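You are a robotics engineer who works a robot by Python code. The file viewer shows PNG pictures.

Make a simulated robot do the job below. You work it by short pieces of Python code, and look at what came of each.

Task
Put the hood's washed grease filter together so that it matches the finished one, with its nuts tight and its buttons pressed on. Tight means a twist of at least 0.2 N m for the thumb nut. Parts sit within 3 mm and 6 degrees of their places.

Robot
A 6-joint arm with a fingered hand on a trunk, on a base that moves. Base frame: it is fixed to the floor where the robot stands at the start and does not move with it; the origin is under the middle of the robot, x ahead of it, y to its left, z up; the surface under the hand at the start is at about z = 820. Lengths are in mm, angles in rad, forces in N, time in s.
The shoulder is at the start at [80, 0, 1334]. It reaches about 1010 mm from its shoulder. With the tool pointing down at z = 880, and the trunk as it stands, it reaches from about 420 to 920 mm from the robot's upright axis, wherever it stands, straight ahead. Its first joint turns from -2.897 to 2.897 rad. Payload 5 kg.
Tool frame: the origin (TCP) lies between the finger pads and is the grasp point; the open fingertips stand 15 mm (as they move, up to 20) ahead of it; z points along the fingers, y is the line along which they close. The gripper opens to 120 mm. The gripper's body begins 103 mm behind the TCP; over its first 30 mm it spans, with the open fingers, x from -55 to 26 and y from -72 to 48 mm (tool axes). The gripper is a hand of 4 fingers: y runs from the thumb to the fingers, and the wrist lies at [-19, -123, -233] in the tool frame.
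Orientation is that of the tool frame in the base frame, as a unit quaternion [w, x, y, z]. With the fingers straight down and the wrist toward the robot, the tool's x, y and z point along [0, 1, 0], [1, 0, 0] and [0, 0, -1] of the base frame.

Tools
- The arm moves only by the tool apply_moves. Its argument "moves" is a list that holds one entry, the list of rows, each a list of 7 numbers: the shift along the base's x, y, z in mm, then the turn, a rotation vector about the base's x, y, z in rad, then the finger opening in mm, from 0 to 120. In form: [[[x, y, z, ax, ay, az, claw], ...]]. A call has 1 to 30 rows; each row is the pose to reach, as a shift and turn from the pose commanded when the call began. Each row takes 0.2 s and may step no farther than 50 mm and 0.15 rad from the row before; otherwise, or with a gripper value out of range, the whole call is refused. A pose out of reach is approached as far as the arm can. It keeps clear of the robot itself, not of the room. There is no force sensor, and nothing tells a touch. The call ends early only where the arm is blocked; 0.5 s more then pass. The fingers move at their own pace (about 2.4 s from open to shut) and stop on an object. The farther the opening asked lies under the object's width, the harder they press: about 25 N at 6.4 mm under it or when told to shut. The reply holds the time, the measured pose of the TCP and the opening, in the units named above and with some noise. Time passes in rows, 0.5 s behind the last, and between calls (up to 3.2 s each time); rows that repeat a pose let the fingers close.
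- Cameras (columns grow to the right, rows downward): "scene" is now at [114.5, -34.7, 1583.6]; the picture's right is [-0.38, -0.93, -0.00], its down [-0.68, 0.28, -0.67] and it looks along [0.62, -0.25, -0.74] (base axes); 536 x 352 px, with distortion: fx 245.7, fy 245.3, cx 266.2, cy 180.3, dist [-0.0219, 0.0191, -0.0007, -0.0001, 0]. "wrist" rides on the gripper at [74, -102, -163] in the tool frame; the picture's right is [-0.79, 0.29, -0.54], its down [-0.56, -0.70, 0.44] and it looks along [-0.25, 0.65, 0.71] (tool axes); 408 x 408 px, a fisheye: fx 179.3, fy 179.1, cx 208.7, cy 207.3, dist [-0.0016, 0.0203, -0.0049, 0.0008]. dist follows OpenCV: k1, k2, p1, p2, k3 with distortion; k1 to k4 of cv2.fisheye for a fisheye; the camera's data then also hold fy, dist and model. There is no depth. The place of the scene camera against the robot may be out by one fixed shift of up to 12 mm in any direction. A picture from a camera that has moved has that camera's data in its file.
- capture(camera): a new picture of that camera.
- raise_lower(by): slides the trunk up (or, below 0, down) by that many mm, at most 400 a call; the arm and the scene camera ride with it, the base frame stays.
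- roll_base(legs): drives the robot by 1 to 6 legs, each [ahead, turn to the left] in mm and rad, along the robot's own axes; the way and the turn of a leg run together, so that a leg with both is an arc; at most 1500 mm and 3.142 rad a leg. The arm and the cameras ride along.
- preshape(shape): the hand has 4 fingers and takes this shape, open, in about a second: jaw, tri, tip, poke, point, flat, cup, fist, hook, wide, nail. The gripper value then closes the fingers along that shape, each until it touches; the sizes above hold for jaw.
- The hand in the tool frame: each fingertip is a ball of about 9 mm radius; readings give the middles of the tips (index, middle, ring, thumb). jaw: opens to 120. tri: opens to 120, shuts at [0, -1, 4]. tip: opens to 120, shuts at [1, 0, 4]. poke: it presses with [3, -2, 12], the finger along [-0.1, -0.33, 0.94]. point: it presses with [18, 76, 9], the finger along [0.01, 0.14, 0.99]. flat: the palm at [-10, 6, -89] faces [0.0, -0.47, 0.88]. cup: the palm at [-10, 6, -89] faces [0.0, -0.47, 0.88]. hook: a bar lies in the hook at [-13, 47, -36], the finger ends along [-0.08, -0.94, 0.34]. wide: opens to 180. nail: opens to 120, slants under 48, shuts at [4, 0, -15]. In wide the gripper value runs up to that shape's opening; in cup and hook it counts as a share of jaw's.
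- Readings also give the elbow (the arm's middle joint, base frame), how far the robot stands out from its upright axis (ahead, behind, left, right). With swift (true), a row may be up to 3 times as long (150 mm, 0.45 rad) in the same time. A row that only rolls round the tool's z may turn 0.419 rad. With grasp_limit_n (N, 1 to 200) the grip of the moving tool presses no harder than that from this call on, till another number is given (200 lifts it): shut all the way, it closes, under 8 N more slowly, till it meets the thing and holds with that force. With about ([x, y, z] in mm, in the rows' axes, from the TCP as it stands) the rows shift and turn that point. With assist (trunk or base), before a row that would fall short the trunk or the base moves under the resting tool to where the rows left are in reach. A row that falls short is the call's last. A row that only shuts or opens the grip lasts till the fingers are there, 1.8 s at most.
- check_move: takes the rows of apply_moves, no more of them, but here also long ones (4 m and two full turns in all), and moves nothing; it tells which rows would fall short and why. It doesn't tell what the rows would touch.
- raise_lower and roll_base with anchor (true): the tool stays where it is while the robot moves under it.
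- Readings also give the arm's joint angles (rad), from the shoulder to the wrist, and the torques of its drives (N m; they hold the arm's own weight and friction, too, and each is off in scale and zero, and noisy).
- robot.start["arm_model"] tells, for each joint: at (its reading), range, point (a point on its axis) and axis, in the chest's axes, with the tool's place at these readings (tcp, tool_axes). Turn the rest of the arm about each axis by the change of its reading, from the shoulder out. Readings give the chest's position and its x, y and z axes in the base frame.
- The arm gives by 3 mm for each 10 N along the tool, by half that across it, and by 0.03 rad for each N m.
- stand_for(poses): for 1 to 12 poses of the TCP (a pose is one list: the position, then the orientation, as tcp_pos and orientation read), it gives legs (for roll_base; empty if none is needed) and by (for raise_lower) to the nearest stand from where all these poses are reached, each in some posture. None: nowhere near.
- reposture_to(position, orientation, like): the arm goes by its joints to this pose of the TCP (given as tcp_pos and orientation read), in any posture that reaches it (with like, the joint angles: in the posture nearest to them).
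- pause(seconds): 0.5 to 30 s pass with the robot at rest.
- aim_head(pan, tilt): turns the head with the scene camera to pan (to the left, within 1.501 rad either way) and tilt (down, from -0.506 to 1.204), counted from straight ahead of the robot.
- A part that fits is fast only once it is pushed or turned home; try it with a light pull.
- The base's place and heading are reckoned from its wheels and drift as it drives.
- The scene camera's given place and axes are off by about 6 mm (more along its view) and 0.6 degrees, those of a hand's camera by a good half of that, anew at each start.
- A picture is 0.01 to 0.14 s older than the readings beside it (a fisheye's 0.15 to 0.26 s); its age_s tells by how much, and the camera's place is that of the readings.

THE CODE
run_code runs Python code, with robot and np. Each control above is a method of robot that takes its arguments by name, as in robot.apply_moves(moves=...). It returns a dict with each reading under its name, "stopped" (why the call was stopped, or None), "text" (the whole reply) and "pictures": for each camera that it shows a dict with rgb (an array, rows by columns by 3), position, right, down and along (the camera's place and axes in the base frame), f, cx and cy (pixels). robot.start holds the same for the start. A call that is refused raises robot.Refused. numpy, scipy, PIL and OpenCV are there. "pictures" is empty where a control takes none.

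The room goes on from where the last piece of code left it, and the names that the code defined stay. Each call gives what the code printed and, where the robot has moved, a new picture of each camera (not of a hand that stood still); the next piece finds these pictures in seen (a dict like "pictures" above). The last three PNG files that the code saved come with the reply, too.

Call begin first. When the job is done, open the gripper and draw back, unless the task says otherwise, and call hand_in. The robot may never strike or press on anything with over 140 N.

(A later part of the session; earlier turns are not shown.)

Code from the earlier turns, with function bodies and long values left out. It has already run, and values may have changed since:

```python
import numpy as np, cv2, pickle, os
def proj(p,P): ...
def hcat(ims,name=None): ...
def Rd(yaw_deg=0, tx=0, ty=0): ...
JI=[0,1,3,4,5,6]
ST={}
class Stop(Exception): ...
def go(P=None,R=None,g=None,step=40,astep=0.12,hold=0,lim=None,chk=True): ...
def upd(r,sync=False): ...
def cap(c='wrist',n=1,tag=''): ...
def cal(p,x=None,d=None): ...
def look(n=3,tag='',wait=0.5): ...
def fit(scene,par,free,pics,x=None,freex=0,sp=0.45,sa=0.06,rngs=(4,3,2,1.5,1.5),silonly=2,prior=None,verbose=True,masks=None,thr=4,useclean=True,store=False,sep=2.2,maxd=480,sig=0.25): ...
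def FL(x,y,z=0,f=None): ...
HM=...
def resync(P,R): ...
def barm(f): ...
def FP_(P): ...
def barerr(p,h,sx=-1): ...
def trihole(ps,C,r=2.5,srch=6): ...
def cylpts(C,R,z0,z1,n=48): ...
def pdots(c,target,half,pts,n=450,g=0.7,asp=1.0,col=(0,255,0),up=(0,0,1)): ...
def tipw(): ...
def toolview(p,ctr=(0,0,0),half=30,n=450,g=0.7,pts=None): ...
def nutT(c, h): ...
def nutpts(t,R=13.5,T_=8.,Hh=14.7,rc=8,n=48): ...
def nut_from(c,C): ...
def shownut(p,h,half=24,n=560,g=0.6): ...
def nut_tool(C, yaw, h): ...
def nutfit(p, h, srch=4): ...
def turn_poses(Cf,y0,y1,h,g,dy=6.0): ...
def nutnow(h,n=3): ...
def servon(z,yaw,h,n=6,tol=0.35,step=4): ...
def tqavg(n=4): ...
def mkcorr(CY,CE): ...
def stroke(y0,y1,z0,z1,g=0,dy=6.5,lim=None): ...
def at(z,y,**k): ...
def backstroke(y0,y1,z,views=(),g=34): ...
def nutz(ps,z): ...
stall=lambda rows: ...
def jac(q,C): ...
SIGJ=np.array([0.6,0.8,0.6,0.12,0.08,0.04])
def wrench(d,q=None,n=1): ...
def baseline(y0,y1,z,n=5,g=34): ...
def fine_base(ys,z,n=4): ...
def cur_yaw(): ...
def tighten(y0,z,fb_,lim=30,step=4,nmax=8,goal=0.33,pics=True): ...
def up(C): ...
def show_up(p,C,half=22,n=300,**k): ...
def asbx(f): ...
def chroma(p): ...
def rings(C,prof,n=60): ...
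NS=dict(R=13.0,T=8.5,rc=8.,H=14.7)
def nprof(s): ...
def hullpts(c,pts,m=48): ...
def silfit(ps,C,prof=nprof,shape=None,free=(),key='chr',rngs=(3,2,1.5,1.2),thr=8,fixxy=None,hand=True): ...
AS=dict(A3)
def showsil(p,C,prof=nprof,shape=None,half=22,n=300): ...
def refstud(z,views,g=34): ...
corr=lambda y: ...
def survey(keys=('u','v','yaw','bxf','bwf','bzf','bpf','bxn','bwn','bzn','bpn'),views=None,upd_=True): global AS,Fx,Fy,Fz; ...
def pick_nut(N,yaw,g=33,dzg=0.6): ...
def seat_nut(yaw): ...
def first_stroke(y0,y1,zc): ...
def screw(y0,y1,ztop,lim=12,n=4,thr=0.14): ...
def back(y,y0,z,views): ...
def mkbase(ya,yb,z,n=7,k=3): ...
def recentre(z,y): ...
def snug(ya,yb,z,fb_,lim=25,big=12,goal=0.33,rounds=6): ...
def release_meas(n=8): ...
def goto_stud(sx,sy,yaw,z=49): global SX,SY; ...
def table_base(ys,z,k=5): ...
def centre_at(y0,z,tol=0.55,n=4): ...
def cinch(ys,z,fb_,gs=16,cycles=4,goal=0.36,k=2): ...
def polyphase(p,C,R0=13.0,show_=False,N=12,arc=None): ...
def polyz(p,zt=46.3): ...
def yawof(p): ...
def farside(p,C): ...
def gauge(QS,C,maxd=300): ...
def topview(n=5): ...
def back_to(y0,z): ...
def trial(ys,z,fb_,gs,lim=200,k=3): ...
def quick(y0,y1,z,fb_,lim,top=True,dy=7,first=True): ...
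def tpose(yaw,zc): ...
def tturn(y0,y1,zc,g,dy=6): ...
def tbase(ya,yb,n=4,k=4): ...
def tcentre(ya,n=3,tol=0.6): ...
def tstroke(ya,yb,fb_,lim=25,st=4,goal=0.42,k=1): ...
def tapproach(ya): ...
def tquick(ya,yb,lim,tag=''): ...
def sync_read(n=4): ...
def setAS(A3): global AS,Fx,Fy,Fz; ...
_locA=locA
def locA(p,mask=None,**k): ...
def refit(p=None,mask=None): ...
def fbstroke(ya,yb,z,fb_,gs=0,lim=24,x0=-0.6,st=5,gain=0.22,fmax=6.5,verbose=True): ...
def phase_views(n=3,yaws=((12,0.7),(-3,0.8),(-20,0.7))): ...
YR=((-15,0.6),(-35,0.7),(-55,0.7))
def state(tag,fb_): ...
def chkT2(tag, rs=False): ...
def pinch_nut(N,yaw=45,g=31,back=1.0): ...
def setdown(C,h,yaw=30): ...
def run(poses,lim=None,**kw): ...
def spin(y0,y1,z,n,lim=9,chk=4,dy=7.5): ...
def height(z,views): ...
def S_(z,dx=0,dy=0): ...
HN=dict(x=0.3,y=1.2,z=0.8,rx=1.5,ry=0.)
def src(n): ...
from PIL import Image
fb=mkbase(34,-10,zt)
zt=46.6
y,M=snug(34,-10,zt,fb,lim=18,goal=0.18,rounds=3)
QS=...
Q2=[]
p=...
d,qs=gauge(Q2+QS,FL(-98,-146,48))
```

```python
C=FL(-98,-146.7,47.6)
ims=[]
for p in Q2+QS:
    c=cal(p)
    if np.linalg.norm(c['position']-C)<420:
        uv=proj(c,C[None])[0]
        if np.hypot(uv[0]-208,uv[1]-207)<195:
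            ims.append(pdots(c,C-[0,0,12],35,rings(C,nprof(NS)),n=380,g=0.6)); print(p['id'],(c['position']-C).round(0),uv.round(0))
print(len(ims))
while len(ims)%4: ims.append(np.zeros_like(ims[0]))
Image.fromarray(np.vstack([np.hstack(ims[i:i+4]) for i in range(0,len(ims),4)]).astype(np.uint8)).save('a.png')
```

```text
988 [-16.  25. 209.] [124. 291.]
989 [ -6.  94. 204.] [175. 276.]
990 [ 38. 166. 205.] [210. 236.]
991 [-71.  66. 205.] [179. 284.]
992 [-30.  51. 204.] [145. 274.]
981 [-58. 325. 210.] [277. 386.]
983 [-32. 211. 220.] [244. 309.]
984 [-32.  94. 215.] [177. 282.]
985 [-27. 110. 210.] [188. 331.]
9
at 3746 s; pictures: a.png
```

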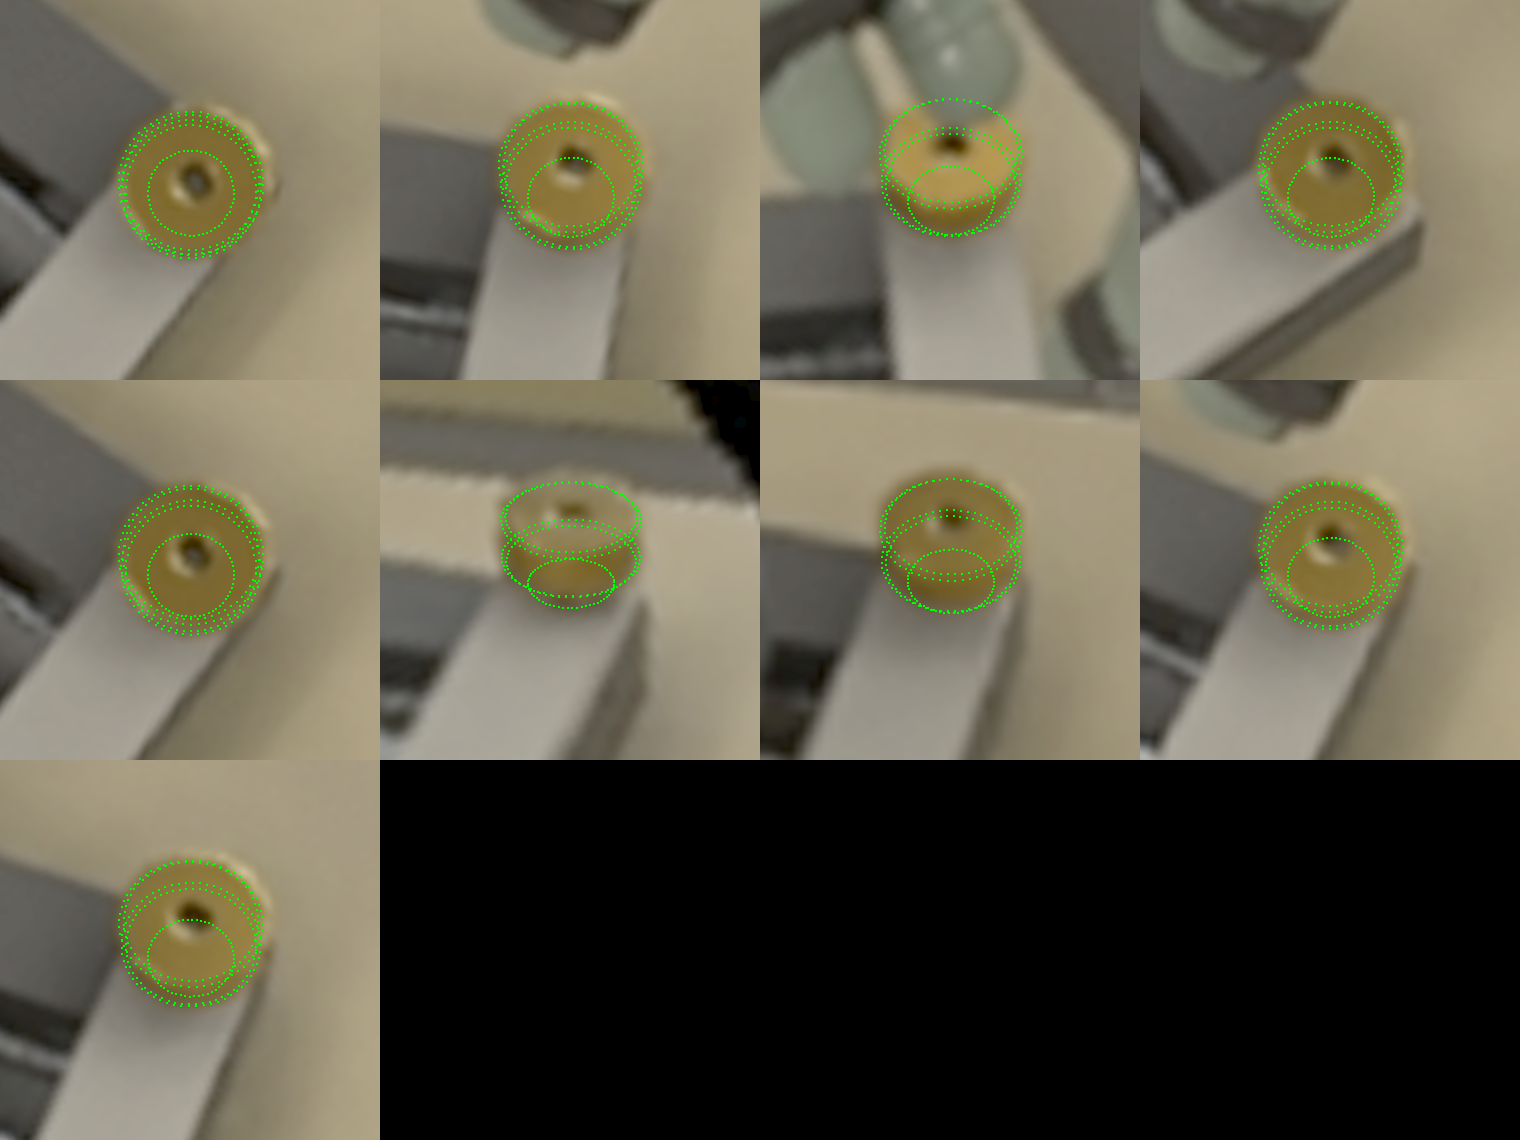

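```python
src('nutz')
p=goto_stud(-1,-1,10,z=53)
ps=height(53,[10,-15,-40,-70,-100])
ims=[pdots(cal(p),S_(42),30,rings(S_(47.6),nprof(NS)),n=380,g=0.6) for p in ps]
hcat(ims[:4],'a.png')
```

```text
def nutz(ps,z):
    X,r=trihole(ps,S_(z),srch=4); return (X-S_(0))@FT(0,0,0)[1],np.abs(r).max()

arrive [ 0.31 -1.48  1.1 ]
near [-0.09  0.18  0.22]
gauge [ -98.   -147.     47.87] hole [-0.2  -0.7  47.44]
at 3758 s; pictures: scene, wrist, a.png
```

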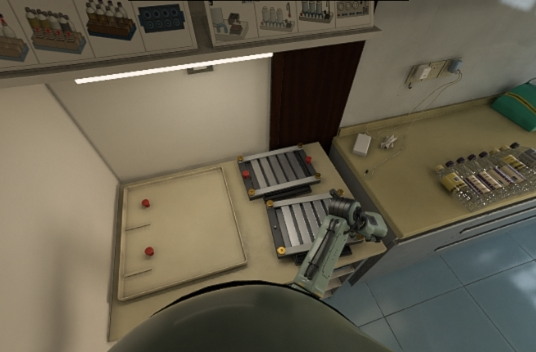

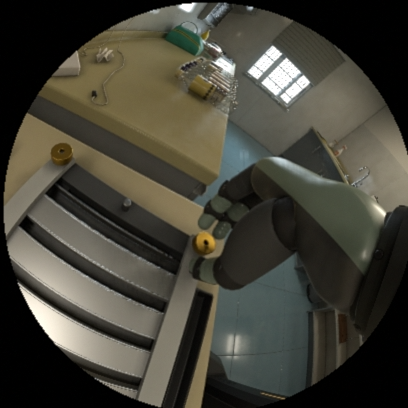

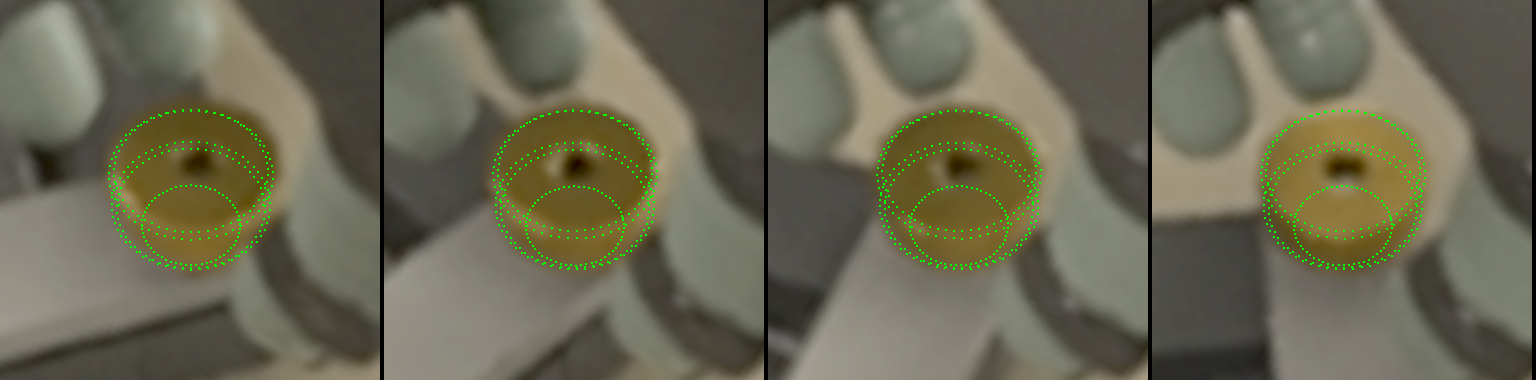

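```python
A0=dict(AS); A0.update(bzf=32.4,bpf=0.2,bzn=32.2,bpn=0.0)
A3,_,Dd=fit(asbx,A0,['bzn','bpn'],ps+Q2+QS,rngs=(3,2,1.5,1.2),silonly=0,masks=[HM]*len(ps+Q2+QS),thr=5,sep=1.5,store=True,verbose=1)
X=silfit(ps,S_(48),fixxy=(0.05,10))[0]; print('gauge',FP_(X),'hole',nutz(ps,48)[0])
A3,_,Dd=fit(asbx,A0,['bzn','bpn'],ps,rngs=(3,2,1.5,1.2),silonly=0,masks=[HM]*len(ps),thr=5,sep=1.5,store=True,verbose=1)
X=silfit(ps,S_(48),fixxy=(0.05,10))[0]; print('gauge',FP_(X),'hole',nutz(ps,48)[0])
```

```text
bzn=32.88(0.10) bpn=-0.31(0.05)
D rms [0.5  0.47 0.46 0.04 0.05 0.03] med 0.1385018003141921
gauge [ -98.01 -147.     47.85] hole [-0.38 -0.51 47.47]
bzn=32.87(0.12) bpn=-0.27(0.07)
D rms [0.35 0.17 0.41 0.05 0.06 0.01] med 0.1468090831204461
gauge [ -98.01 -147.     47.83] hole [-0.38 -0.51 47.45]
at 3758 s; pictures: none, as the robot has not moved
```

```python
AS.update(bzf=32.4,bpf=0.2,bzn=32.6,bpn=-0.2)
stroke(cur_yaw(),0,53,53,g=34,dy=7.5)
at(49,0,step=2,g=34); d,p=centre_at(0,49); print(d)
zt=47.6
at(zt,0,step=2,g=34)
fbR=mkbase(20,-40,zt)
y,M=snug(20,-40,zt,fbR,lim=18,goal=0.18,rounds=3)
print(y,M,ST['gap'],ST['tips'].round(0))
p=look(n=2); hcat([shownut(p,HN,n=500,half=45)],'a.png')
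```

```text
[ 0.16  0.08 -0.37]
baseline rms [0.21 0.12 0.07 0.03 0.04 0.02]
round 0 drift [-0.1 -0.  -0.3] 8:0.04/2N/20 -4:0.03/1N/20 -16:0.05/1N/20 -28:0.00/0N/19 -40:0.00/2N/19
round 1 drift [ 0.5 -0.3  1. ] 8:0.05/3N/20 -4:0.07/3N/19 -16:-0.02/2N/20 -28:-0.01/4N/20 -40:-0.02/4N/20
round 2 drift [-0.6 -0.3  1.7] 8:0.05/1N/19 -4:-0.03/1N/18 -16:-0.02/2N/18 -28:0.08/2N/18 -40:0.04/4N/18
-40 0.04015802338188351 35.2 [[ 11.  26.   5.]
 [-11.  25.   5.]
 [-34.  -8. -66.]
 [ -0. -27.   3.]]
at 3836 s; pictures: scene, wrist, a.png
```

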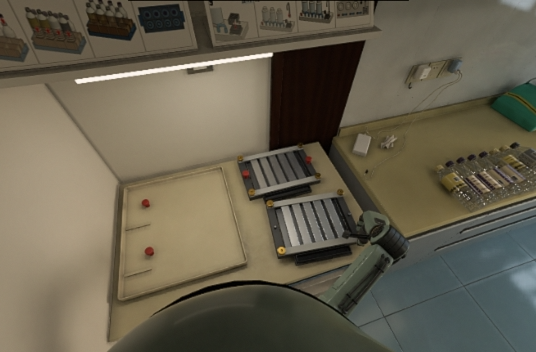

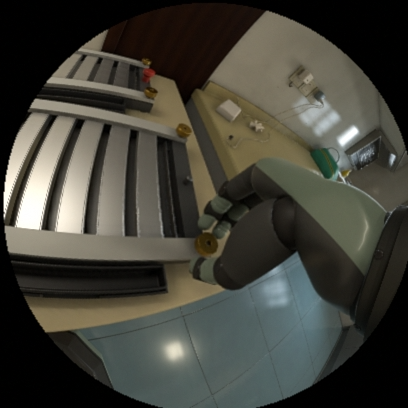

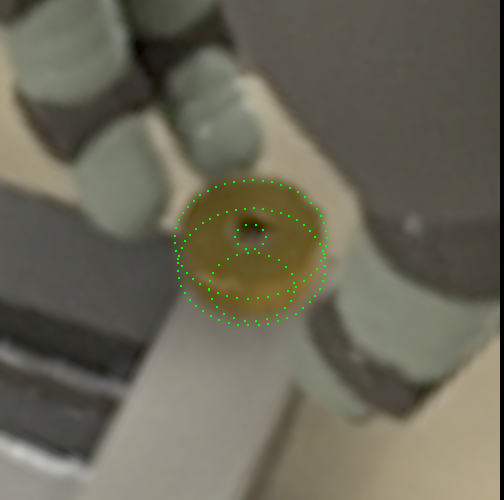

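```python
for z in (47.6,52):
    at(z,-10,step=2,g=34,astep=0.12); p=look(n=3); P,R=locA(p,mask=HM); print(z,(P-ST['cP']).round(2),FP_(P).round(1),tqavg(3).round(2),ST['tips'][[0,1,3]].round(0).ravel())
ps=height(52,[10,-15,-40,-70])
A3,_,Dd=fit(asbx,AS,['bzn','bpn'],ps,rngs=(3,2,1.5,1.2),silonly=0,masks=[HM]*len(ps),thr=5,sep=1.5,store=True,verbose=1)
```

```text
47.6 [-0.12  0.11  0.19] [ -99.4 -147.1   48.6] [ 0.7  19.08 -1.22  7.94  1.12  0.43 -0.06] [ 11.  25.   5. -11.  25.   5.  -0. -27.   3.]
52 [ 0.05 -0.5   0.18] [ -99.1 -147.7   52.9] [ 0.78 18.99 -0.85  8.38  1.04  0.38 -0.04] [ 11.  25.   5. -11.  25.   5.  -0. -27.   3.]
gauge [ -97.56 -146.95   48.04] hole [ 0.82 -1.55 46.89]
bzn=31.00(0.12) bpn=0.53(0.07)
1009 752 0.12 [-0.06 -0.28 -0.62  0.02  0.05  0.01]
1010 957 0.14 [ 0.96 -0.92  0.1   0.13  0.07  0.  ]
1011 999 0.14 [ 0.75 -0.15 -0.62  0.11  0.18  0.02]
1012 595 0.18 [ 1.15 -0.55 -1.47  0.03  0.09 -0.07]
D rms [0.46 0.29 0.55 0.05 0.05 0.03] med 0.14398156694771716
at 3848 s; pictures: scene, wrist
```

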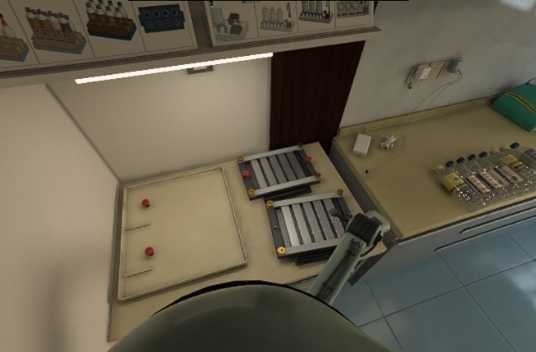

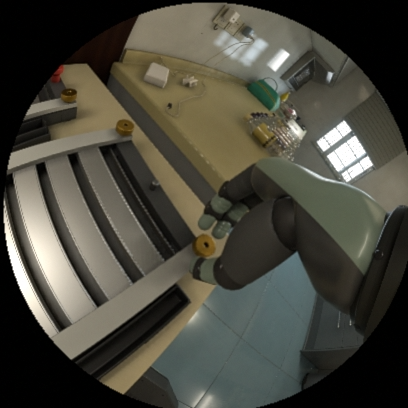

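```python
A3,_,Dd=fit(asbx,AS,['u','v','yaw','bxn','bwn'],ps,rngs=(3,2,1.5,1.2),silonly=0,masks=[HM]*len(ps),thr=5,sep=1.5,store=True,verbose=1)
print({k:round(float(AS[k]),2) for k in ['u','v','yaw','bxn','bwn','bzn','bpn']})
A4=dict(AS); A4.update(bzn=32.3,bpn=0)
A4,_,Dd=fit(asbx,A4,['u','v','yaw','bxn','bwn'],ps,rngs=(3,2,1.5,1.2),silonly=0,masks=[HM]*len(ps),thr=5,sep=1.5,store=True,verbose=1)
X=silfit(ps,S_(48),fixxy=(3,10))[0]; print('gauge',FP_(X),'hole',nutz(ps,48)[0])
```

```text
u=755.69(0.24) v=-374.20(0.24) yaw=-6.55(0.04) bxn=-98.42(0.06) bwn=-0.48(0.04)
1009 747 0.11 [-0.43  0.1  -0.42  0.02  0.09  0.02]
1010 972 0.15 [ 0.46 -0.4   0.05  0.14  0.06 -0.02]
1011 981 0.13 [ 0.16  0.36 -0.88  0.1   0.09  0.01]
1012 552 0.16 [-0.19 -0.07 -1.2   0.08  0.   -0.01]
D rms [0.34 0.28 0.47 0.04 0.04 0.02] med 0.13650429685611104
{'u': 756.09, 'v': -374.68, 'yaw': -6.51, 'bxn': -97.59, 'bwn': -0.1, 'bzn': 32.6, 'bpn': -0.2}
u=755.65(0.24) v=-374.20(0.24) yaw=-6.54(0.04) bxn=-98.31(0.06) bwn=-0.38(0.04)
1009 751 0.12 [-0.47  0.13 -0.52  0.03  0.07  0.02]
1010 973 0.14 [ 0.43 -0.41  0.02  0.14  0.05 -0.02]
1011 983 0.13 [ 0.15  0.35 -0.84  0.1   0.1   0.01]
1012 556 0.16 [-0.11 -0.07 -1.24  0.07  0.01 -0.02]
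D rms [0.33 0.28 0.46 0.04 0.03 0.02] med 0.13532228308133
gauge [ -98.95 -146.11   47.9 ] hole [-0.68 -0.45 46.91]
at 3848 s; pictures: none, as the robot has not moved
```

```python
setAS(A4)
stroke(cur_yaw(),0,52,52,g=34,dy=7.5)
at(48.5,0,step=2,g=34); d,p=centre_at(0,48.5); print(d)
zt=47.8
y,M=snug(20,-40,zt,fbR,lim=18,goal=0.18,rounds=3)
print(y,M,ST['gap'],ST['tips'].round(0))
p=look(n=2); hcat([shownut(p,HN,n=500,half=45)],'a.png')
```

```text
[-0.28  0.22 -0.32]
round 0 drift [-0.1  0.2  0.1] 8:0.00/1N/17 -4:0.03/1N/17 -16:0.07/3N/17 -28:0.02/1N/17 -40:-0.02/1N/17
round 1 drift [-0.5 -0.3  0.1] 8:0.05/1N/17 -4:0.09/2N/17 -16:0.08/1N/17 -28:0.04/1N/17 -40:0.04/3N/17
round 2 drift [0.4 0.2 0.4] 8:0.09/2N/19 -4:0.08/3N/18 -16:0.05/2N/18 -28:0.10/1N/18 -40:0.10/4N/18
-40 0.10350141122310064 36.6 [[ 12.  26.   5.]
 [-11.  26.   4.]
 [-32.  -8. -66.]
 [ -0. -28.   3.]]
at 3906 s; pictures: scene, wrist, a.png
```

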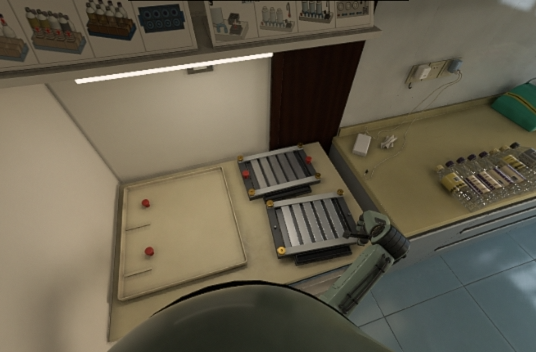

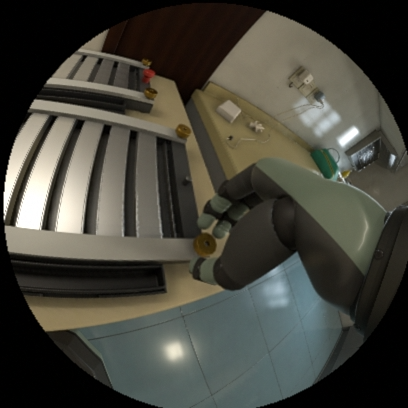

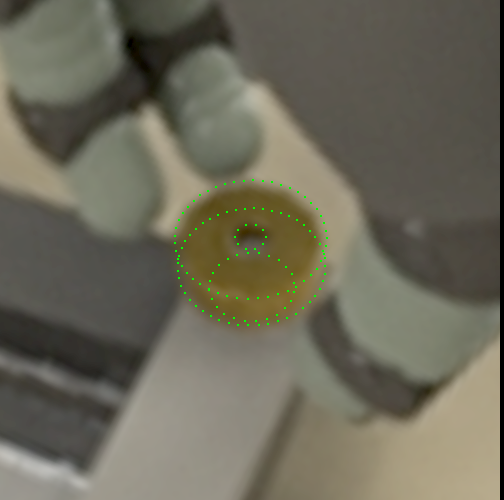

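```python
zt=45.8
stroke(cur_yaw(),0,47.8,47.8,g=34,dy=7.5); at(zt,0,step=1,g=34)
fbR=table_base([15,5,-5,-15,-25,-35,-45],zt,k=5)
ims=[]
for i in range(2):
    im,Ms=fbstroke(15,-45,zt,fbR,gs=11,lim=200,x0=-0.3); ims.append(im)
hcat(ims,'a.png')
```

```text
baseline rms [0.07 0.15 0.05 0.01 0.01 0.01]
g 11 lim 200 x0 -0.3 -0.03(4,-1|17 16 -0) -0.09(2,0|17 17 -2) 0.07(-1,1|16 17 -1) 0.08(-3,1|16 17 -2) 0.07(-2,-1|16 17 -2) 0.14(-2,1|16 17 -2) 0.17(-1,-1|16 17 1) 0.22(1,-1|16 17 1) 0.31(1,-1|16 17 1) 0.23(1,0|16 17 1) 0.25(-0,0|16 17 1) 0.23(-1,-2|16 17 -1) | released 0.14
g 11 lim 200 x0 -0.3 0.01(0,-1|17 17 -1) 0.07(-0,-1|15 17 -3) 0.23(-2,2|15 18 -3) 0.13(-5,1|15 18 0) 0.21(-6,0|15 18 -2) 0.13(-5,0|15 19 -2) 0.30(-6,2|15 18 -2) roll | released 0.30
at 3963 s; pictures: scene, wrist, a.png
```

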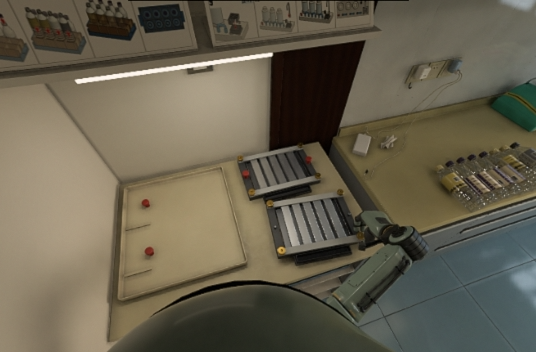

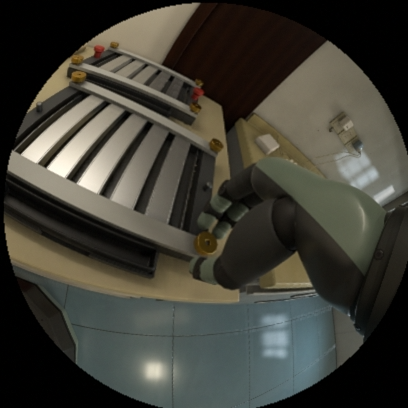

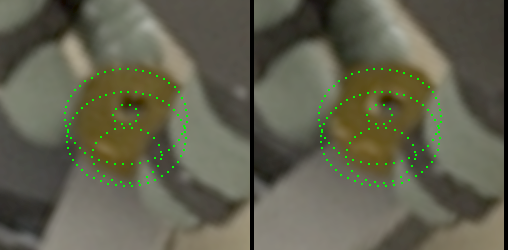

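```python
print(YR)
ph0=phase_views(yaws=YR)
back_to(15,zt)
im,Ms=fbstroke(15,-45,zt,fbR,gs=11,lim=200,x0=-0.3)
ph1=phase_views(yaws=YR)
hcat([im],'a.png')
```

```text
((-15, 0.6), (-35, 0.7), (-55, 0.7))
   phase 5.2 (0.03) [7.1, 5.1, 25.0]
g 11 lim 200 x0 -0.3 0.12(-1,0|16 18 -2) 0.19(-2,1|14 18 -3) 0.17(-5,0|14 18 -3) 0.21(-3,0|14 18 -4) 0.30(-1,0|17 17 -4) 0.31(-1,0|17 17 -3) 0.18(-2,1|14 17 4) 0.17(-5,3|14 18 3) 0.29(-7,1|14 19 0) roll | released 0.24
   phase 25.0 (0.04) [25.4, 18.9, 25.9]
at 3992 s; pictures: scene, wrist, a.png
```

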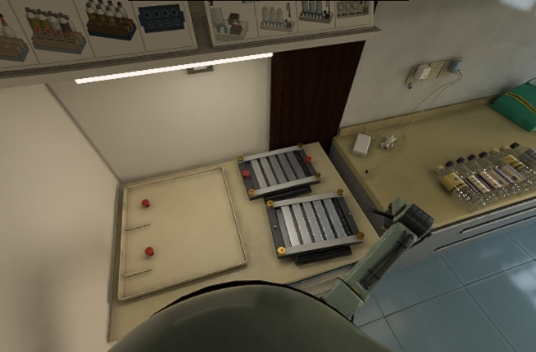

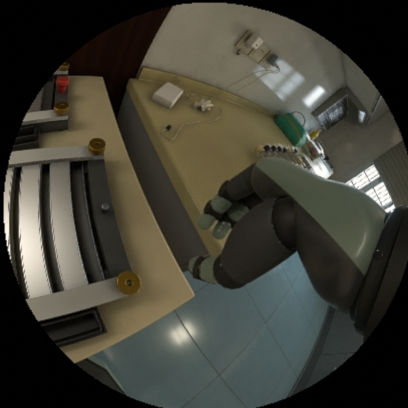

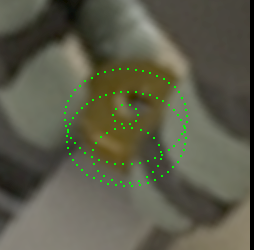

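```python
p=goto_stud(-1,1,20,z=49)
zt=46.0
at(zt,20,step=1,g=34)
fbL=table_base([34,26,18,10,2,-6,-11],zt,k=5)
ims=[]
for i in range(2):
    im,Ms=fbstroke(34,-11,zt,fbL,gs=11,lim=200,x0=-0.3); ims.append(im)
hcat(ims,'a.png')
```

```text
arrive [-0.53 -0.1   1.07]
near [-0.32  0.67  0.21]
baseline rms [0.05 0.12 0.04 0.02 0.01 0.02]
g 11 lim 200 x0 -0.3 0.14(-2,3|15 17 -1) 0.21(-2,4|15 18 -2) 0.25(-2,3|15 18 -1) 0.20(-1,1|14 18 4) 0.21(-2,1|14 18 2) 0.23(-4,3|14 18 3) 0.24(-7,6|13 19 0) roll | released 0.25
g 11 lim 200 x0 -0.3 0.04(-1,4|15 17 -0) 0.15(-1,4|15 19 -2) 0.12(-2,3|15 19 -4) 0.27(-1,2|15 19 -3) 0.16(-3,4|15 19 -3) -0.10(-9,-3|9 14 12) roll | released -0.12
at 4048 s; pictures: scene, wrist, a.png
```

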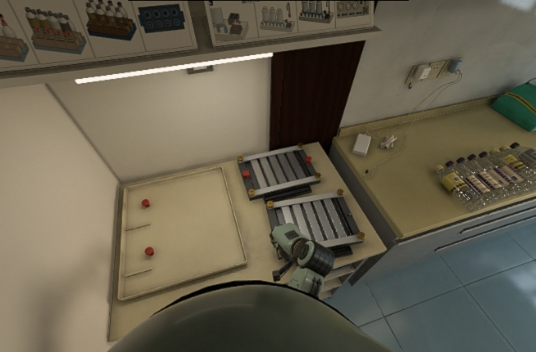

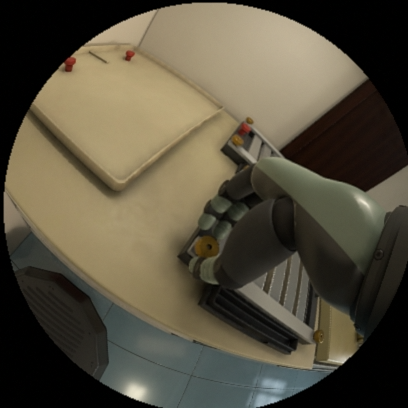

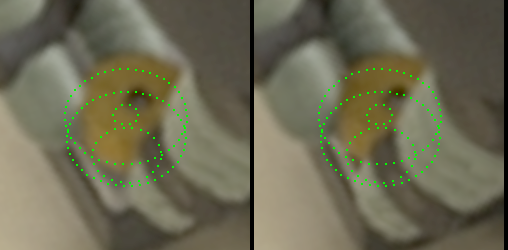

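```python
refit()
YL=((30,0.7),(12,0.7),(-3,0.8))
ph0=phase_views(yaws=YL)
ph0=phase_views(yaws=YL)
print({k:round(float(AS[k]),2) for k in ['u','v','yaw']})
```

```text
refit: support 0.86 {'u': -0.83, 'v': -3.13, 'yaw': 0.68}
   phase 3.1 (0.10) [3.0, 2.1, 7.6]
   phase 2.8 (0.08) [0.7, 4.0, 2.6]
{'u': 754.82, 'v': -377.33, 'yaw': -5.86}
at 4060 s; pictures: scene, wrist
```

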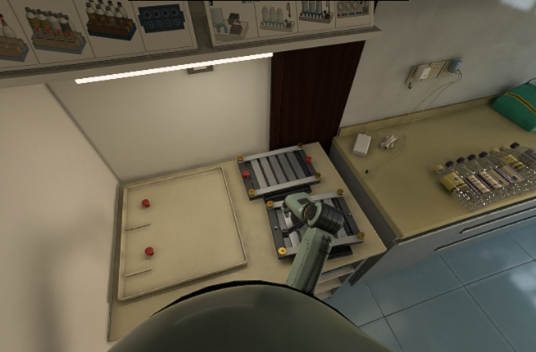

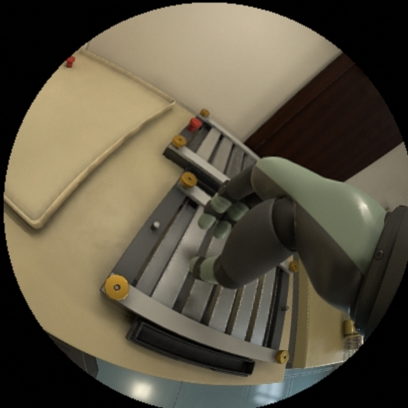

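```python
def fb2(ya,yb,z,fb_,gs=11,lim=200,x0=-0.3,y0=1.2,st=3.5,gain=0.2,fmax=6.5,k=2):
    HN.update(x=x0,y=y0); d,p=centre_at(ya,z); go(g=gs,lim=lim,hold=2); y=ya; log=[]; Ms=[]; F=np.zeros(3); tmin=0
    while y>yb:
        HN['x']=float(np.clip(0.5*HN['x']+0.5*(x0-gain*1.3*F[0]),x0-1.6,x0+1.6)); HN['y']=float(np.clip(0.5*HN['y']+0.5*(y0-gain*F[1]),y0-1.2,y0+1.2))
        stroke(y,y-st,z,z,g=gs); y-=st
        a=ST['tq'][JI].copy(); t=ST['tips'].copy()
        if k: a=(a+k*tqavg(k)[JI])/(k+1); t=(t+ST['tips'])/2
        w=wrench(a-fb_(y)); F=ST['R'].T@w[:3]; Ms.append(-w[5])
        log.append('%.2f(%.0f,%.0f,%.0f|%.0f %.0f %.0f)'%(-w[5],F[0],F[1],F[2],t[0,1],t[1,1],t[3,0])); tmin=min(tmin,t[3,0])
        if np.linalg.norm(F[:2])>fmax or abs(t[0,1]-t[1,1])>7 or (t[3,0]-tmin>4 and t[3,0]>1.5): log.append('slip'); break
    a=tqavg(4)[JI]; p=cap('wrist',1); p['Rc']=ST['Rc'].copy(); go(g=34,hold=2); b=tqavg(4)[JI]; w=wrench(a-b)
    print('z',z,'g',gs,'x0',x0,' '.join(log),'| released %.2f'%-w[5]); HN.update(x=0.5,y=1.2)
    return shownut(p,HN,n=350,half=34),Ms
back_to(20,46)
stroke(26,20,46,46,g=34); at(43,20,step=1,g=34)
fbL2=table_base([21,15,9,3,-3,-9,-12],43,k=5)
im,Ms=fb2(21,-11,43,fbL2)
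ph1=phase_views(yaws=YL); hcat([im],'a.png')
```

```text
baseline rms [0.15 0.06 0.16 0.01 0.01 0.01]
z 43 g 11 x0 -0.3 0.14(-2,3,-2|16 17 -1) 0.08(-2,3,-0|16 17 -1) 0.17(-2,4,-1|16 17 -2) 0.21(-3,5,-1|15 18 -2) 0.17(-2,5,-1|14 17 -2) 0.17(-1,5,0|14 17 -2) 0.17(-1,4,1|14 17 -1) 0.20(-1,3,-1|14 17 -0) 0.36(-2,2,-0|14 18 -1) 0.39(-3,2,1|14 18 -1) | released 0.34
   phase 14.0 (0.09) [12.6, 14.8, 15.1]
at 4123 s; pictures: scene, wrist, a.png
```

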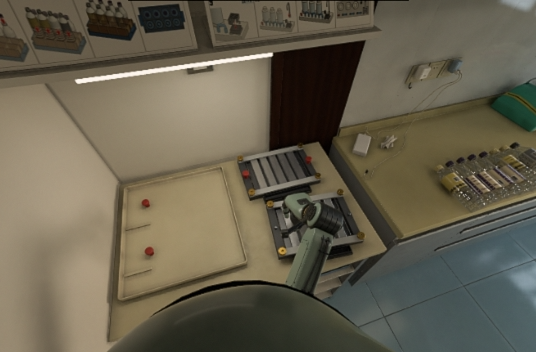

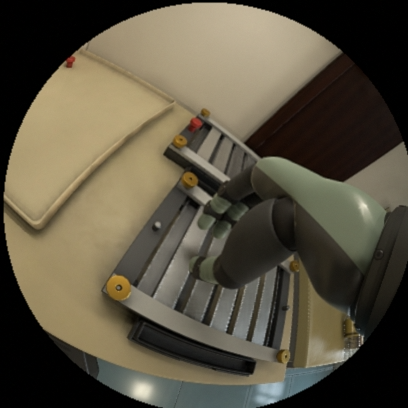

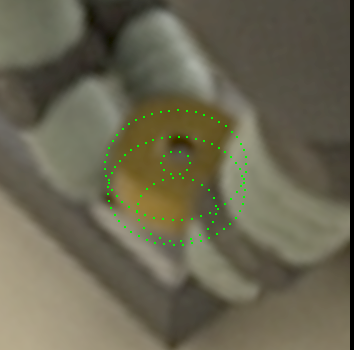

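```python
def lowstroke(ya,yb,z,fb_,yaws,back=True,**k):
    if back: back_to(ya,46.5); stroke(ya+6,ya,46.5,46.5,g=34); at(z,ya,step=1.2,g=34)
    im,Ms=fb2(ya,yb,z,fb_,**k); ph=phase_views(yaws=yaws); return im,Ms,ph
ims=[]
for i in range(2):
    im,Ms,ph=lowstroke(24,-6,43,fbL2,YL,y0=0.2,x0=-0.2); ims.append(im)
hcat(ims,'a.png')
```

```text
z 43 g 11 x0 -0.2 0.15(-2,2,-2|14 17 -1) 0.10(-2,3,-3|15 17 -1) 0.22(-2,2,-3|15 17 -3) 0.26(-1,3,-3|14 17 -1) 0.24(-1,4,0|15 17 -1) 0.08(3,4,1|15 16 -0) 0.08(2,4,-1|14 16 2) slip | released -0.05
   phase 7.4 (0.08) [8.5, 6.8, 6.7]
z 43 g 11 x0 -0.2 0.05(0,4,-1|17 17 -1) 0.10(-1,6,-1|16 17 -3) 0.13(-2,5,-2|16 17 -3) 0.29(-3,6,-1|15 17 -1) slip | released 0.29
   phase 6.1 (0.09) [4.0, 7.6, 6.7]
at 4182 s; pictures: scene, wrist, a.png
```

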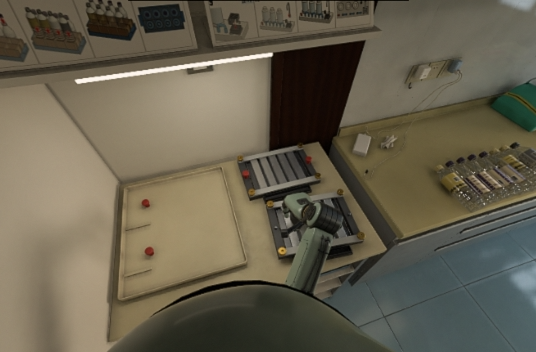

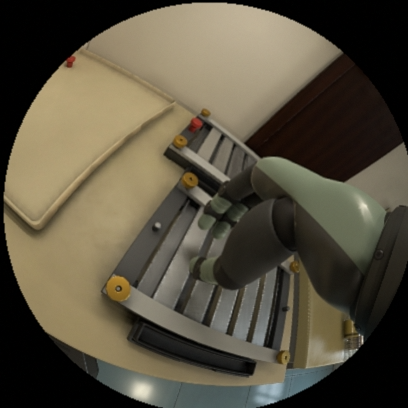

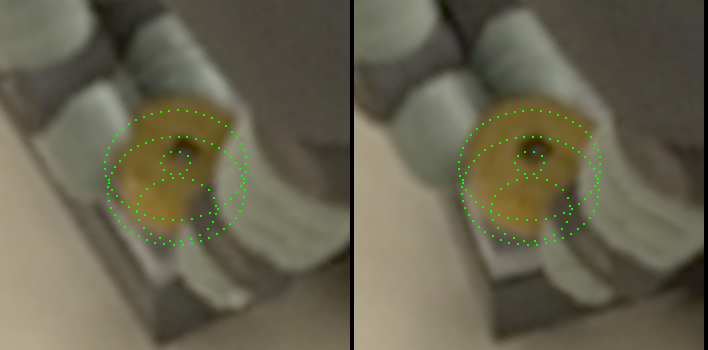

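```python
back_to(12,46.5); stroke(18,12,46.5,46.5,g=34); at(43,12,step=1.2,g=34)
HN.update(x=0.0,y=1.2); d,p=centre_at(12,43); b0=tqavg(6)[JI]
go(g=11,lim=200,hold=2)
for x,y in [(0,1.2),(0,2.2),(0,3.0),(0,2.2),(0,1.2),(0,2.0),(0.8,2.0),(0,2.0),(-0.8,2.0),(0,2.0)]:
    HN.update(x=x,y=y); at(43,12,g=11,hold=1); w=wrench(tqavg(4)[JI]-b0); F=ST['R'].T@w[:3]; print(x,y,'F',F.round(1),'M %.2f'%-w[5],ST['tips'][[0,1,3],:2].round(0).ravel(),ST['gap'])
go(g=34,hold=2); w=wrench(tqavg(6)[JI]-b0); print('open',(ST['R'].T@w[:3]).round(1),-w[5]); HN.update(x=0.3,y=1.2)
```

```text
0 1.2 F [-0.5 -0.3  1.4] M 0.02 [ 11.  16. -12.  17.  -0. -20.] 19.0
0 2.2 F [ 0.6 -0.8  0.3] M -0.02 [ 11.  16. -12.  17.  -1. -19.] 19.0
0 3.0 F [ 1.7 -2.8 -0.3] M -0.00 [ 12.  17. -11.  17.   0. -18.] 17.8
0 2.2 F [-0.2 -0.9  0.1] M 0.04 [ 11.  16. -12.  18.  -1. -18.] 18.3
0 1.2 F [-1.2  0.8  0.8] M 0.05 [ 11.  16. -11.  18.  -0. -19.] 18.9
0 2.0 F [ 0.7 -1.4  0.6] M 0.02 [ 12.  18. -11.  18.  -2. -19.] 18.3
0.8 2.0 F [-1.4 -0.7  0.6] M 0.02 [ 12.  16. -12.  18.  -0. -19.] 18.9
0 2.0 F [-1.4 -0.5  0.3] M 0.06 [ 12.  16. -12.  18.  -0. -19.] 18.9
-0.8 2.0 F [ 2.1 -2.1 -0.3] M 0.02 [ 10.  16. -12.  18.  -0. -19.] 18.5
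0 2.0 F [-1.2 -1.8  0.4] M 0.03 [ 12.  16. -10.  17.  -0. -19.] 17.6
open [ 0.1 -0.1 -0.4] 0.02523883178762046
at 4225 s; pictures: scene, wrist
```

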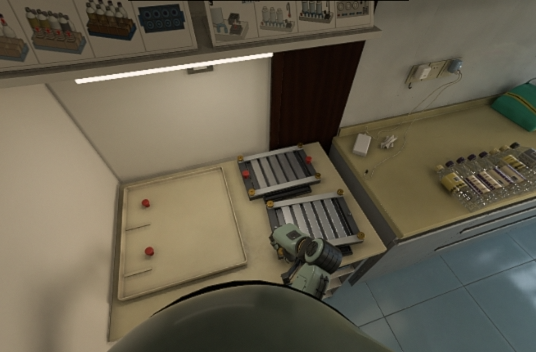

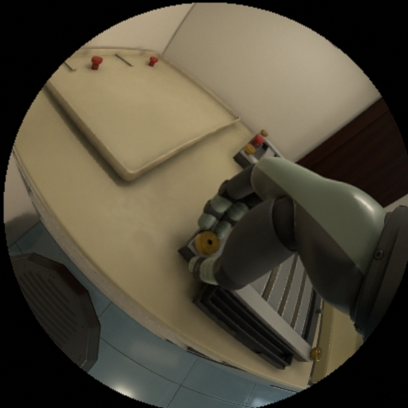

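```python
def fb2(ya,yb,z,fb_,gs=11,lim=200,x0=0.0,y0=1.6,st=3.5,gain=0.2,fmax=6.5,k=2,fx=0):
    HN.update(x=x0,y=y0); d,p=centre_at(ya,z); go(g=gs,lim=lim,hold=2); y=ya; log=[]; Ms=[]; F=np.array([fx,0,0.]); tmin=0
    while y>yb:
        HN['x']=float(np.clip(HN['x']+gain*(F[0]-fx),x0-1.8,x0+1.8)); HN['y']=float(np.clip(HN['y']+gain*F[1],y0-1.5,y0+1.5))
        stroke(y,y-st,z,z,g=gs); y-=st
        a=ST['tq'][JI].copy(); t=ST['tips'].copy()
        if k: a=(a+k*tqavg(k)[JI])/(k+1); t=(t+ST['tips'])/2
        w=wrench(a-fb_(y)); F=ST['R'].T@w[:3]; Ms.append(-w[5])
        log.append('%.2f(%.0f,%.0f|%.0f %.0f %.0f)'%(-w[5],F[0],F[1],t[0,1],t[1,1],t[3,0])); tmin=min(tmin,t[3,0])
        if np.linalg.norm(F[:2])>fmax or abs(t[0,1]-t[1,1])>7 or (t[3,0]-tmin>4.5 and t[3,0]>2) or t[3,0]<-8: log.append('slip'); break
    a=tqavg(4)[JI]; p=cap('wrist',1); p['Rc']=ST['Rc'].copy(); go(g=34,hold=2); b=tqavg(4)[JI]; w=wrench(a-b)
    print('z',z,'g',gs,'HN %.1f %.1f'%(HN['x'],HN['y']),' '.join(log),'| released %.2f'%-w[5]); HN.update(x=0.3,y=1.4)
    return shownut(p,HN,n=350,half=34),Ms
ims=[]
im,Ms,ph=lowstroke(24,-6,43,fbL2,YL,back=False); ims.append(im)
im,Ms,ph=lowstroke(24,-6,43,fbL2,YL); ims.append(im)
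hcat(ims,'a.png')
```

```text
z 43 g 11 HN -1.0 2.7 0.10(-2,2|18 17 0) 0.03(-1,1|18 18 -2) 0.03(-2,1|17 18 -3) 0.19(-1,0|16 18 -3) 0.19(0,0|16 18 -1) 0.14(1,1|16 18 0) 0.10(-2,-0|16 18 4) slip | released -0.14
   phase 28.3 (0.10) [28.6, 28.5, 27.2]
z 43 g 11 HN -1.8 2.9 0.05(-0,3|18 18 -0) 0.07(-2,2|17 18 -0) 0.07(-2,1|17 18 -0) 0.19(-3,0|17 18 -0) 0.19(-1,-1|17 19 -0) 0.17(-0,-1|17 19 -0) 0.18(0,0|16 19 0) 0.24(-3,1|16 19 4) -0.06(-7,-1|14 21 5) slip | released -0.10
   phase 23.5 (0.10) [22.2, 25.1, 23.4]
at 4285 s; pictures: scene, wrist, a.png
```

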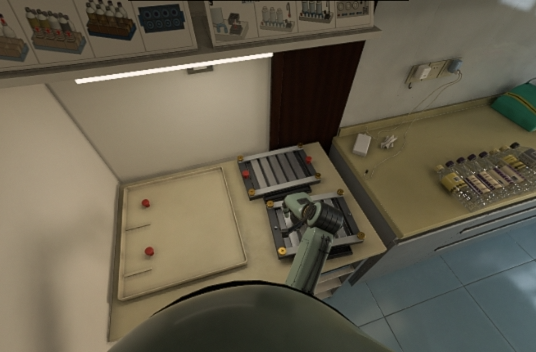

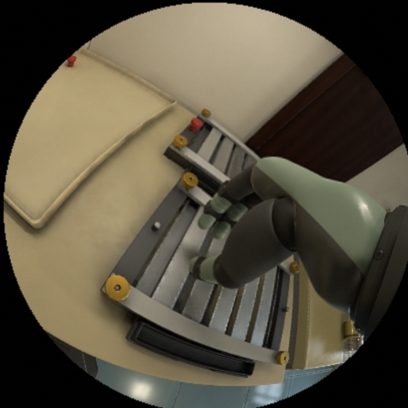

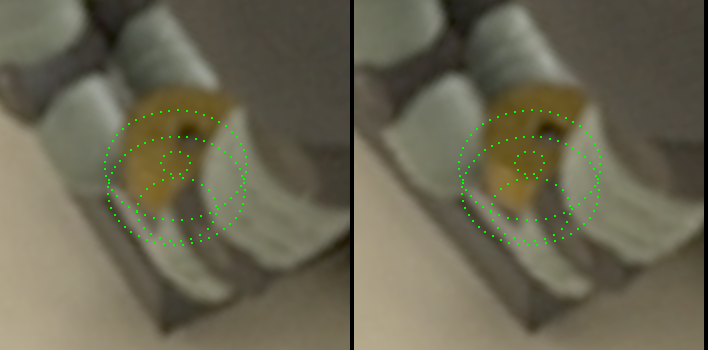

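```python
print(NS, nprof(NS))
HT=dict(x=0.0,y=2.2,z=13.5,rx=1.5,ry=0.0)
def att(z,y,**k): return go(*nut_tool(S_(z),y,HT),**k)
go(*nut_tool(S_(75),30,HT),step=35); go(g=0,lim=200,hold=2)
p=look(n=2)
try: P,R=locA(p,mask=HM)
except Stop: refit(p); P,R=locA(p,mask=HM)
print(P-ST['cP']); resync(P,R)
att(52,30,step=6); p=look(n=2); P,R=locA(p,mask=HM); print(P-ST['cP']); resync(ST['cP']+(P-ST['cP'])*0.7,ST['cR']); att(50,30,step=2)
print(ST['tips'].round(1),ST['gap'])
p=look(n=3); c=cal(p)
hcat([pdots(c,S_(47),40,rings(S_(46.7),nprof(NS)),n=600,g=0.6)],'a.png')
```

```text
{'R': np.float64(12.666243174192699), 'T': np.float64(9.701485028240688), 'rc': 8.0, 'H': 14.7} [(np.float64(11.866243174192698), 0), (np.float64(12.666243174192699), -0.8), (np.float64(12.666243174192699), np.float64(-8.901485028240687)), (np.float64(11.866243174192698), np.float64(-9.701485028240688)), (8.0, -14.7)]
  doubtful fix 1077 [-0.8 -2.6  0.3  0.1  0.   0.2] support 0.87
refit: support 0.84 {'u': 0.19, 'v': 1.76, 'yaw': -0.2}
[ 2.03  0.3  -0.35]
[-0.21  1.06  0.13]
[[ 10.6   5.9   5.7]
 [-12.9   2.2   2.3]
 [-32.8  -5.5 -75.8]
 [  1.7  -1.1   2.9]] 0.0
at 4294 s; pictures: scene, wrist, a.png
```

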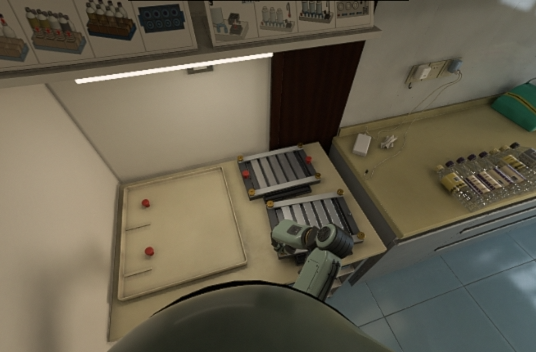

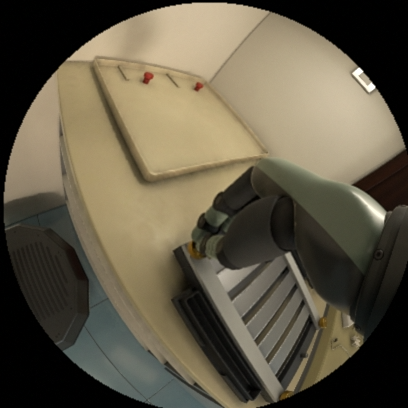

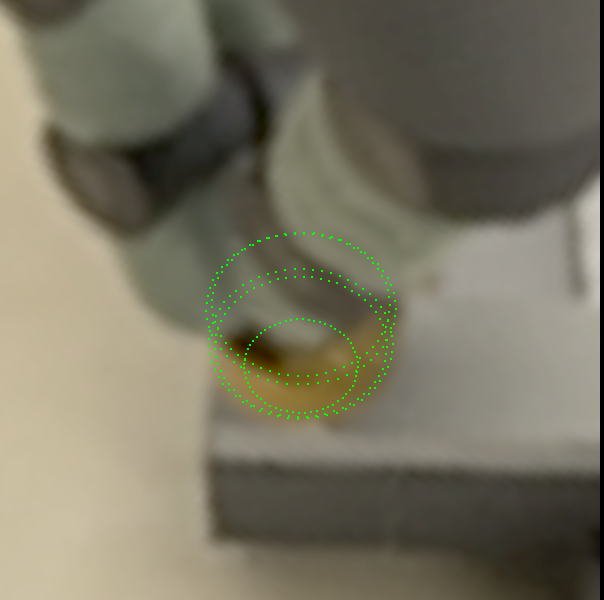

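```python
att(54,30,step=2)
go(g=14,lim=200,hold=2); 
def tipavg(n=4):
    T=[];G=[]
    for i in range(n): upd(robot.pause(seconds=0.5)); T.append(ST['tips'].copy()); G.append(ST['gap'])
    return np.mean(T,0),np.mean(G)
T,G=tipavg(); print(T[[0,1,3]].round(1).ravel(),G)
go(g=3,lim=200,hold=2); T,G=tipavg(); print(T[[0,1,3]].round(1).ravel(),G)
p=look(n=3); c=cal(p)
hcat([pdots(c,S_(47),40,rings(S_(46.7),nprof(NS)),n=600,g=0.6)],'a.png')
```

```text
[ 10.5  16.4   4.8 -10.4  16.1   4.2  -0.2 -17.3   2.9] 14.8
[ 11.   10.7   5.3 -11.3  10.7   3.8   0.3 -12.4   4.3] 3.5
at 4304 s; pictures: scene, wrist, a.png
```

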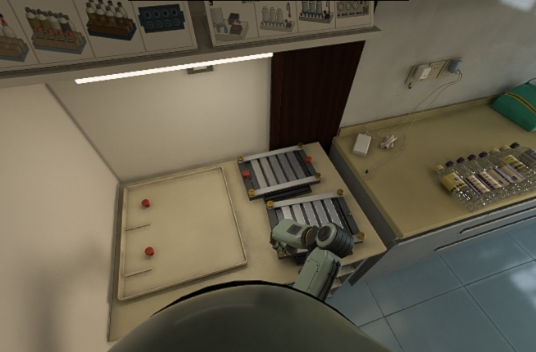

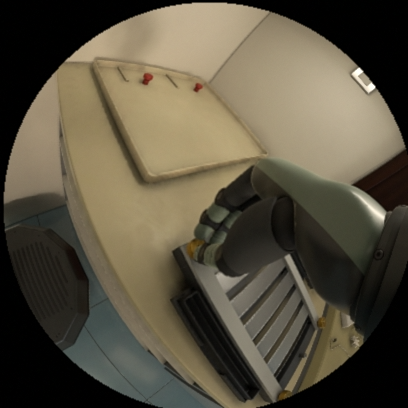

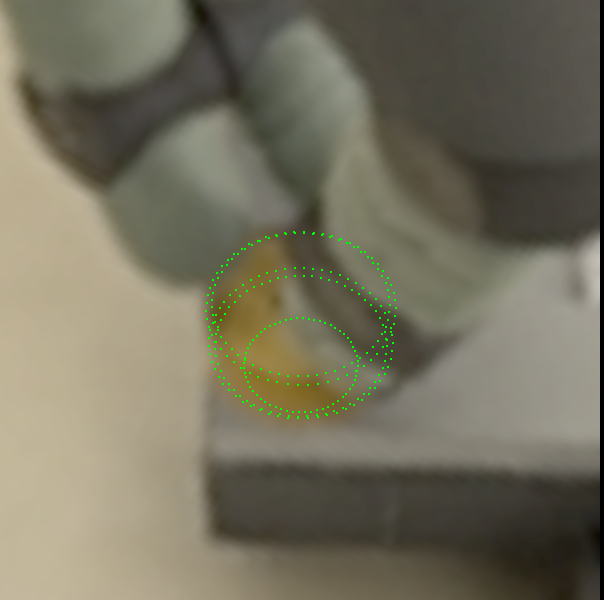

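```python
HT.update(x=0.0,y=1.8,z=13.2)
def tstroke(y0,y1,z,g=3,dy=6.5): return run(turn_poses(lambda y,s:S_(z),y0,y1,HT,g,dy))
def tbase(ys,z=50.5,k=5):
    tstroke(cur_yaw(),ys[0]+7,z); y=ys[0]+7; V=[]
    for yn in ys: tstroke(y,yn,z); y=yn; V.append(tqavg(k)[JI])
    co=np.polyfit(ys,np.array(V),2); print('baseline rms',(np.array(V)-np.array([np.polyval(co,v) for v in ys])).std(0))
    return lambda y:np.polyval(co,y)
def wr(d):
    J=jac(ST['q'],S_(47)); W=np.diag(1/SIGJ**2); Pm=np.diag(1/np.array([15,15,60,0.06,0.06,1.0])**2)
    w=np.linalg.solve(J.T@W@J+Pm,J.T@W@d); return ST['R'].T@w[:3],-w[5]
def tcentre(ya,z=50):
    tstroke(cur_yaw(),ya+6,z); tstroke(ya+6,ya,z)
    for i in range(4):
        p=look(n=2); P,R=locA(p,mask=HM); d=P-ST['cP']
        if np.abs(d[:2]).max()<0.5 and abs(d[2])<0.8: break
        resync(ST['cP']+d*0.6,ST['cR']); att(z,ya,step=2)
    return d
att(50.5,30,step=2)
tbL=tbase([35,27,19,11,3,-5,-11])
print(tcentre(33))
for z in (48,46.5,45,43.5,42,40.5,39):
    att(z,33,step=0.8); F,M=wr(tqavg(2)[JI]-tbL(33)); p=cap('wrist',1); p['Rc']=ST['Rc'].copy(); P,R=_locA(p,mask=HM)
    print(z,F.round(1),'%.2f'%M,ST['tips'][[0,1,3]].round(0).ravel(),(P-ST['cP']).round(1))
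    if F[2]>22 or np.linalg.norm(F[:2])>7: break
p=look(n=3); c=cal(p)
hcat([pdots(c,S_(47),40,rings(S_(46.7),nprof(NS)),n=600,g=0.6)],'a.png')
```

```text
baseline rms [0.11 0.13 0.08 0.01 0.01 0.02]
Traceback (most recent call last):
  File "code162", line 5, in locA
    p.pop('d',None); return loc(p,lambda f:asbx(f)+occ(EXTRA),AS,mask=HMP if mask is None else mask,**k)
                            ~~~^^^^^^^^^^^^^^^^^^^^^^^^^^^^^^^^^^^^^^^^^^^^^^^^^^^^^^^^^^^^^^^^^^^^^^^^^
  File "code39", line 7, in loc
    _,_,D=fit(scene or framebx,par or FP,[],[p],rngs=rngs,silonly=silonly,thr=thr,sep=1.6,sp=sp,sa=sa,verbose=v,masks=[HM if mask is None else mask],store=True)
          ~~~^^^^^^^^^^^^^^^^^^^^^^^^^^^^^^^^^^^^^^^^^^^^^^^^^^^^^^^^^^^^^^^^^^^^^^^^^^^^^^^^^^^^^^^^^^^^^^^^^^^^^^^^^^^^^^^^^^^^^^^^^^^^^^^^^^^^^^^^^^^^^^^^^^^
  File "code162", line 5, in <lambda>
    p.pop('d',None); return loc(p,lambda f:asbx(f)+occ(EXTRA),AS,mask=HMP if mask is None else mask,**k)
                                           ~~~~^^^
  File "code175", line 7, in asbx
    o=framebx(f)
TypeError: 'numpy.ndarray' object is not callable
at 4331 s; pictures: scene, wrist
```

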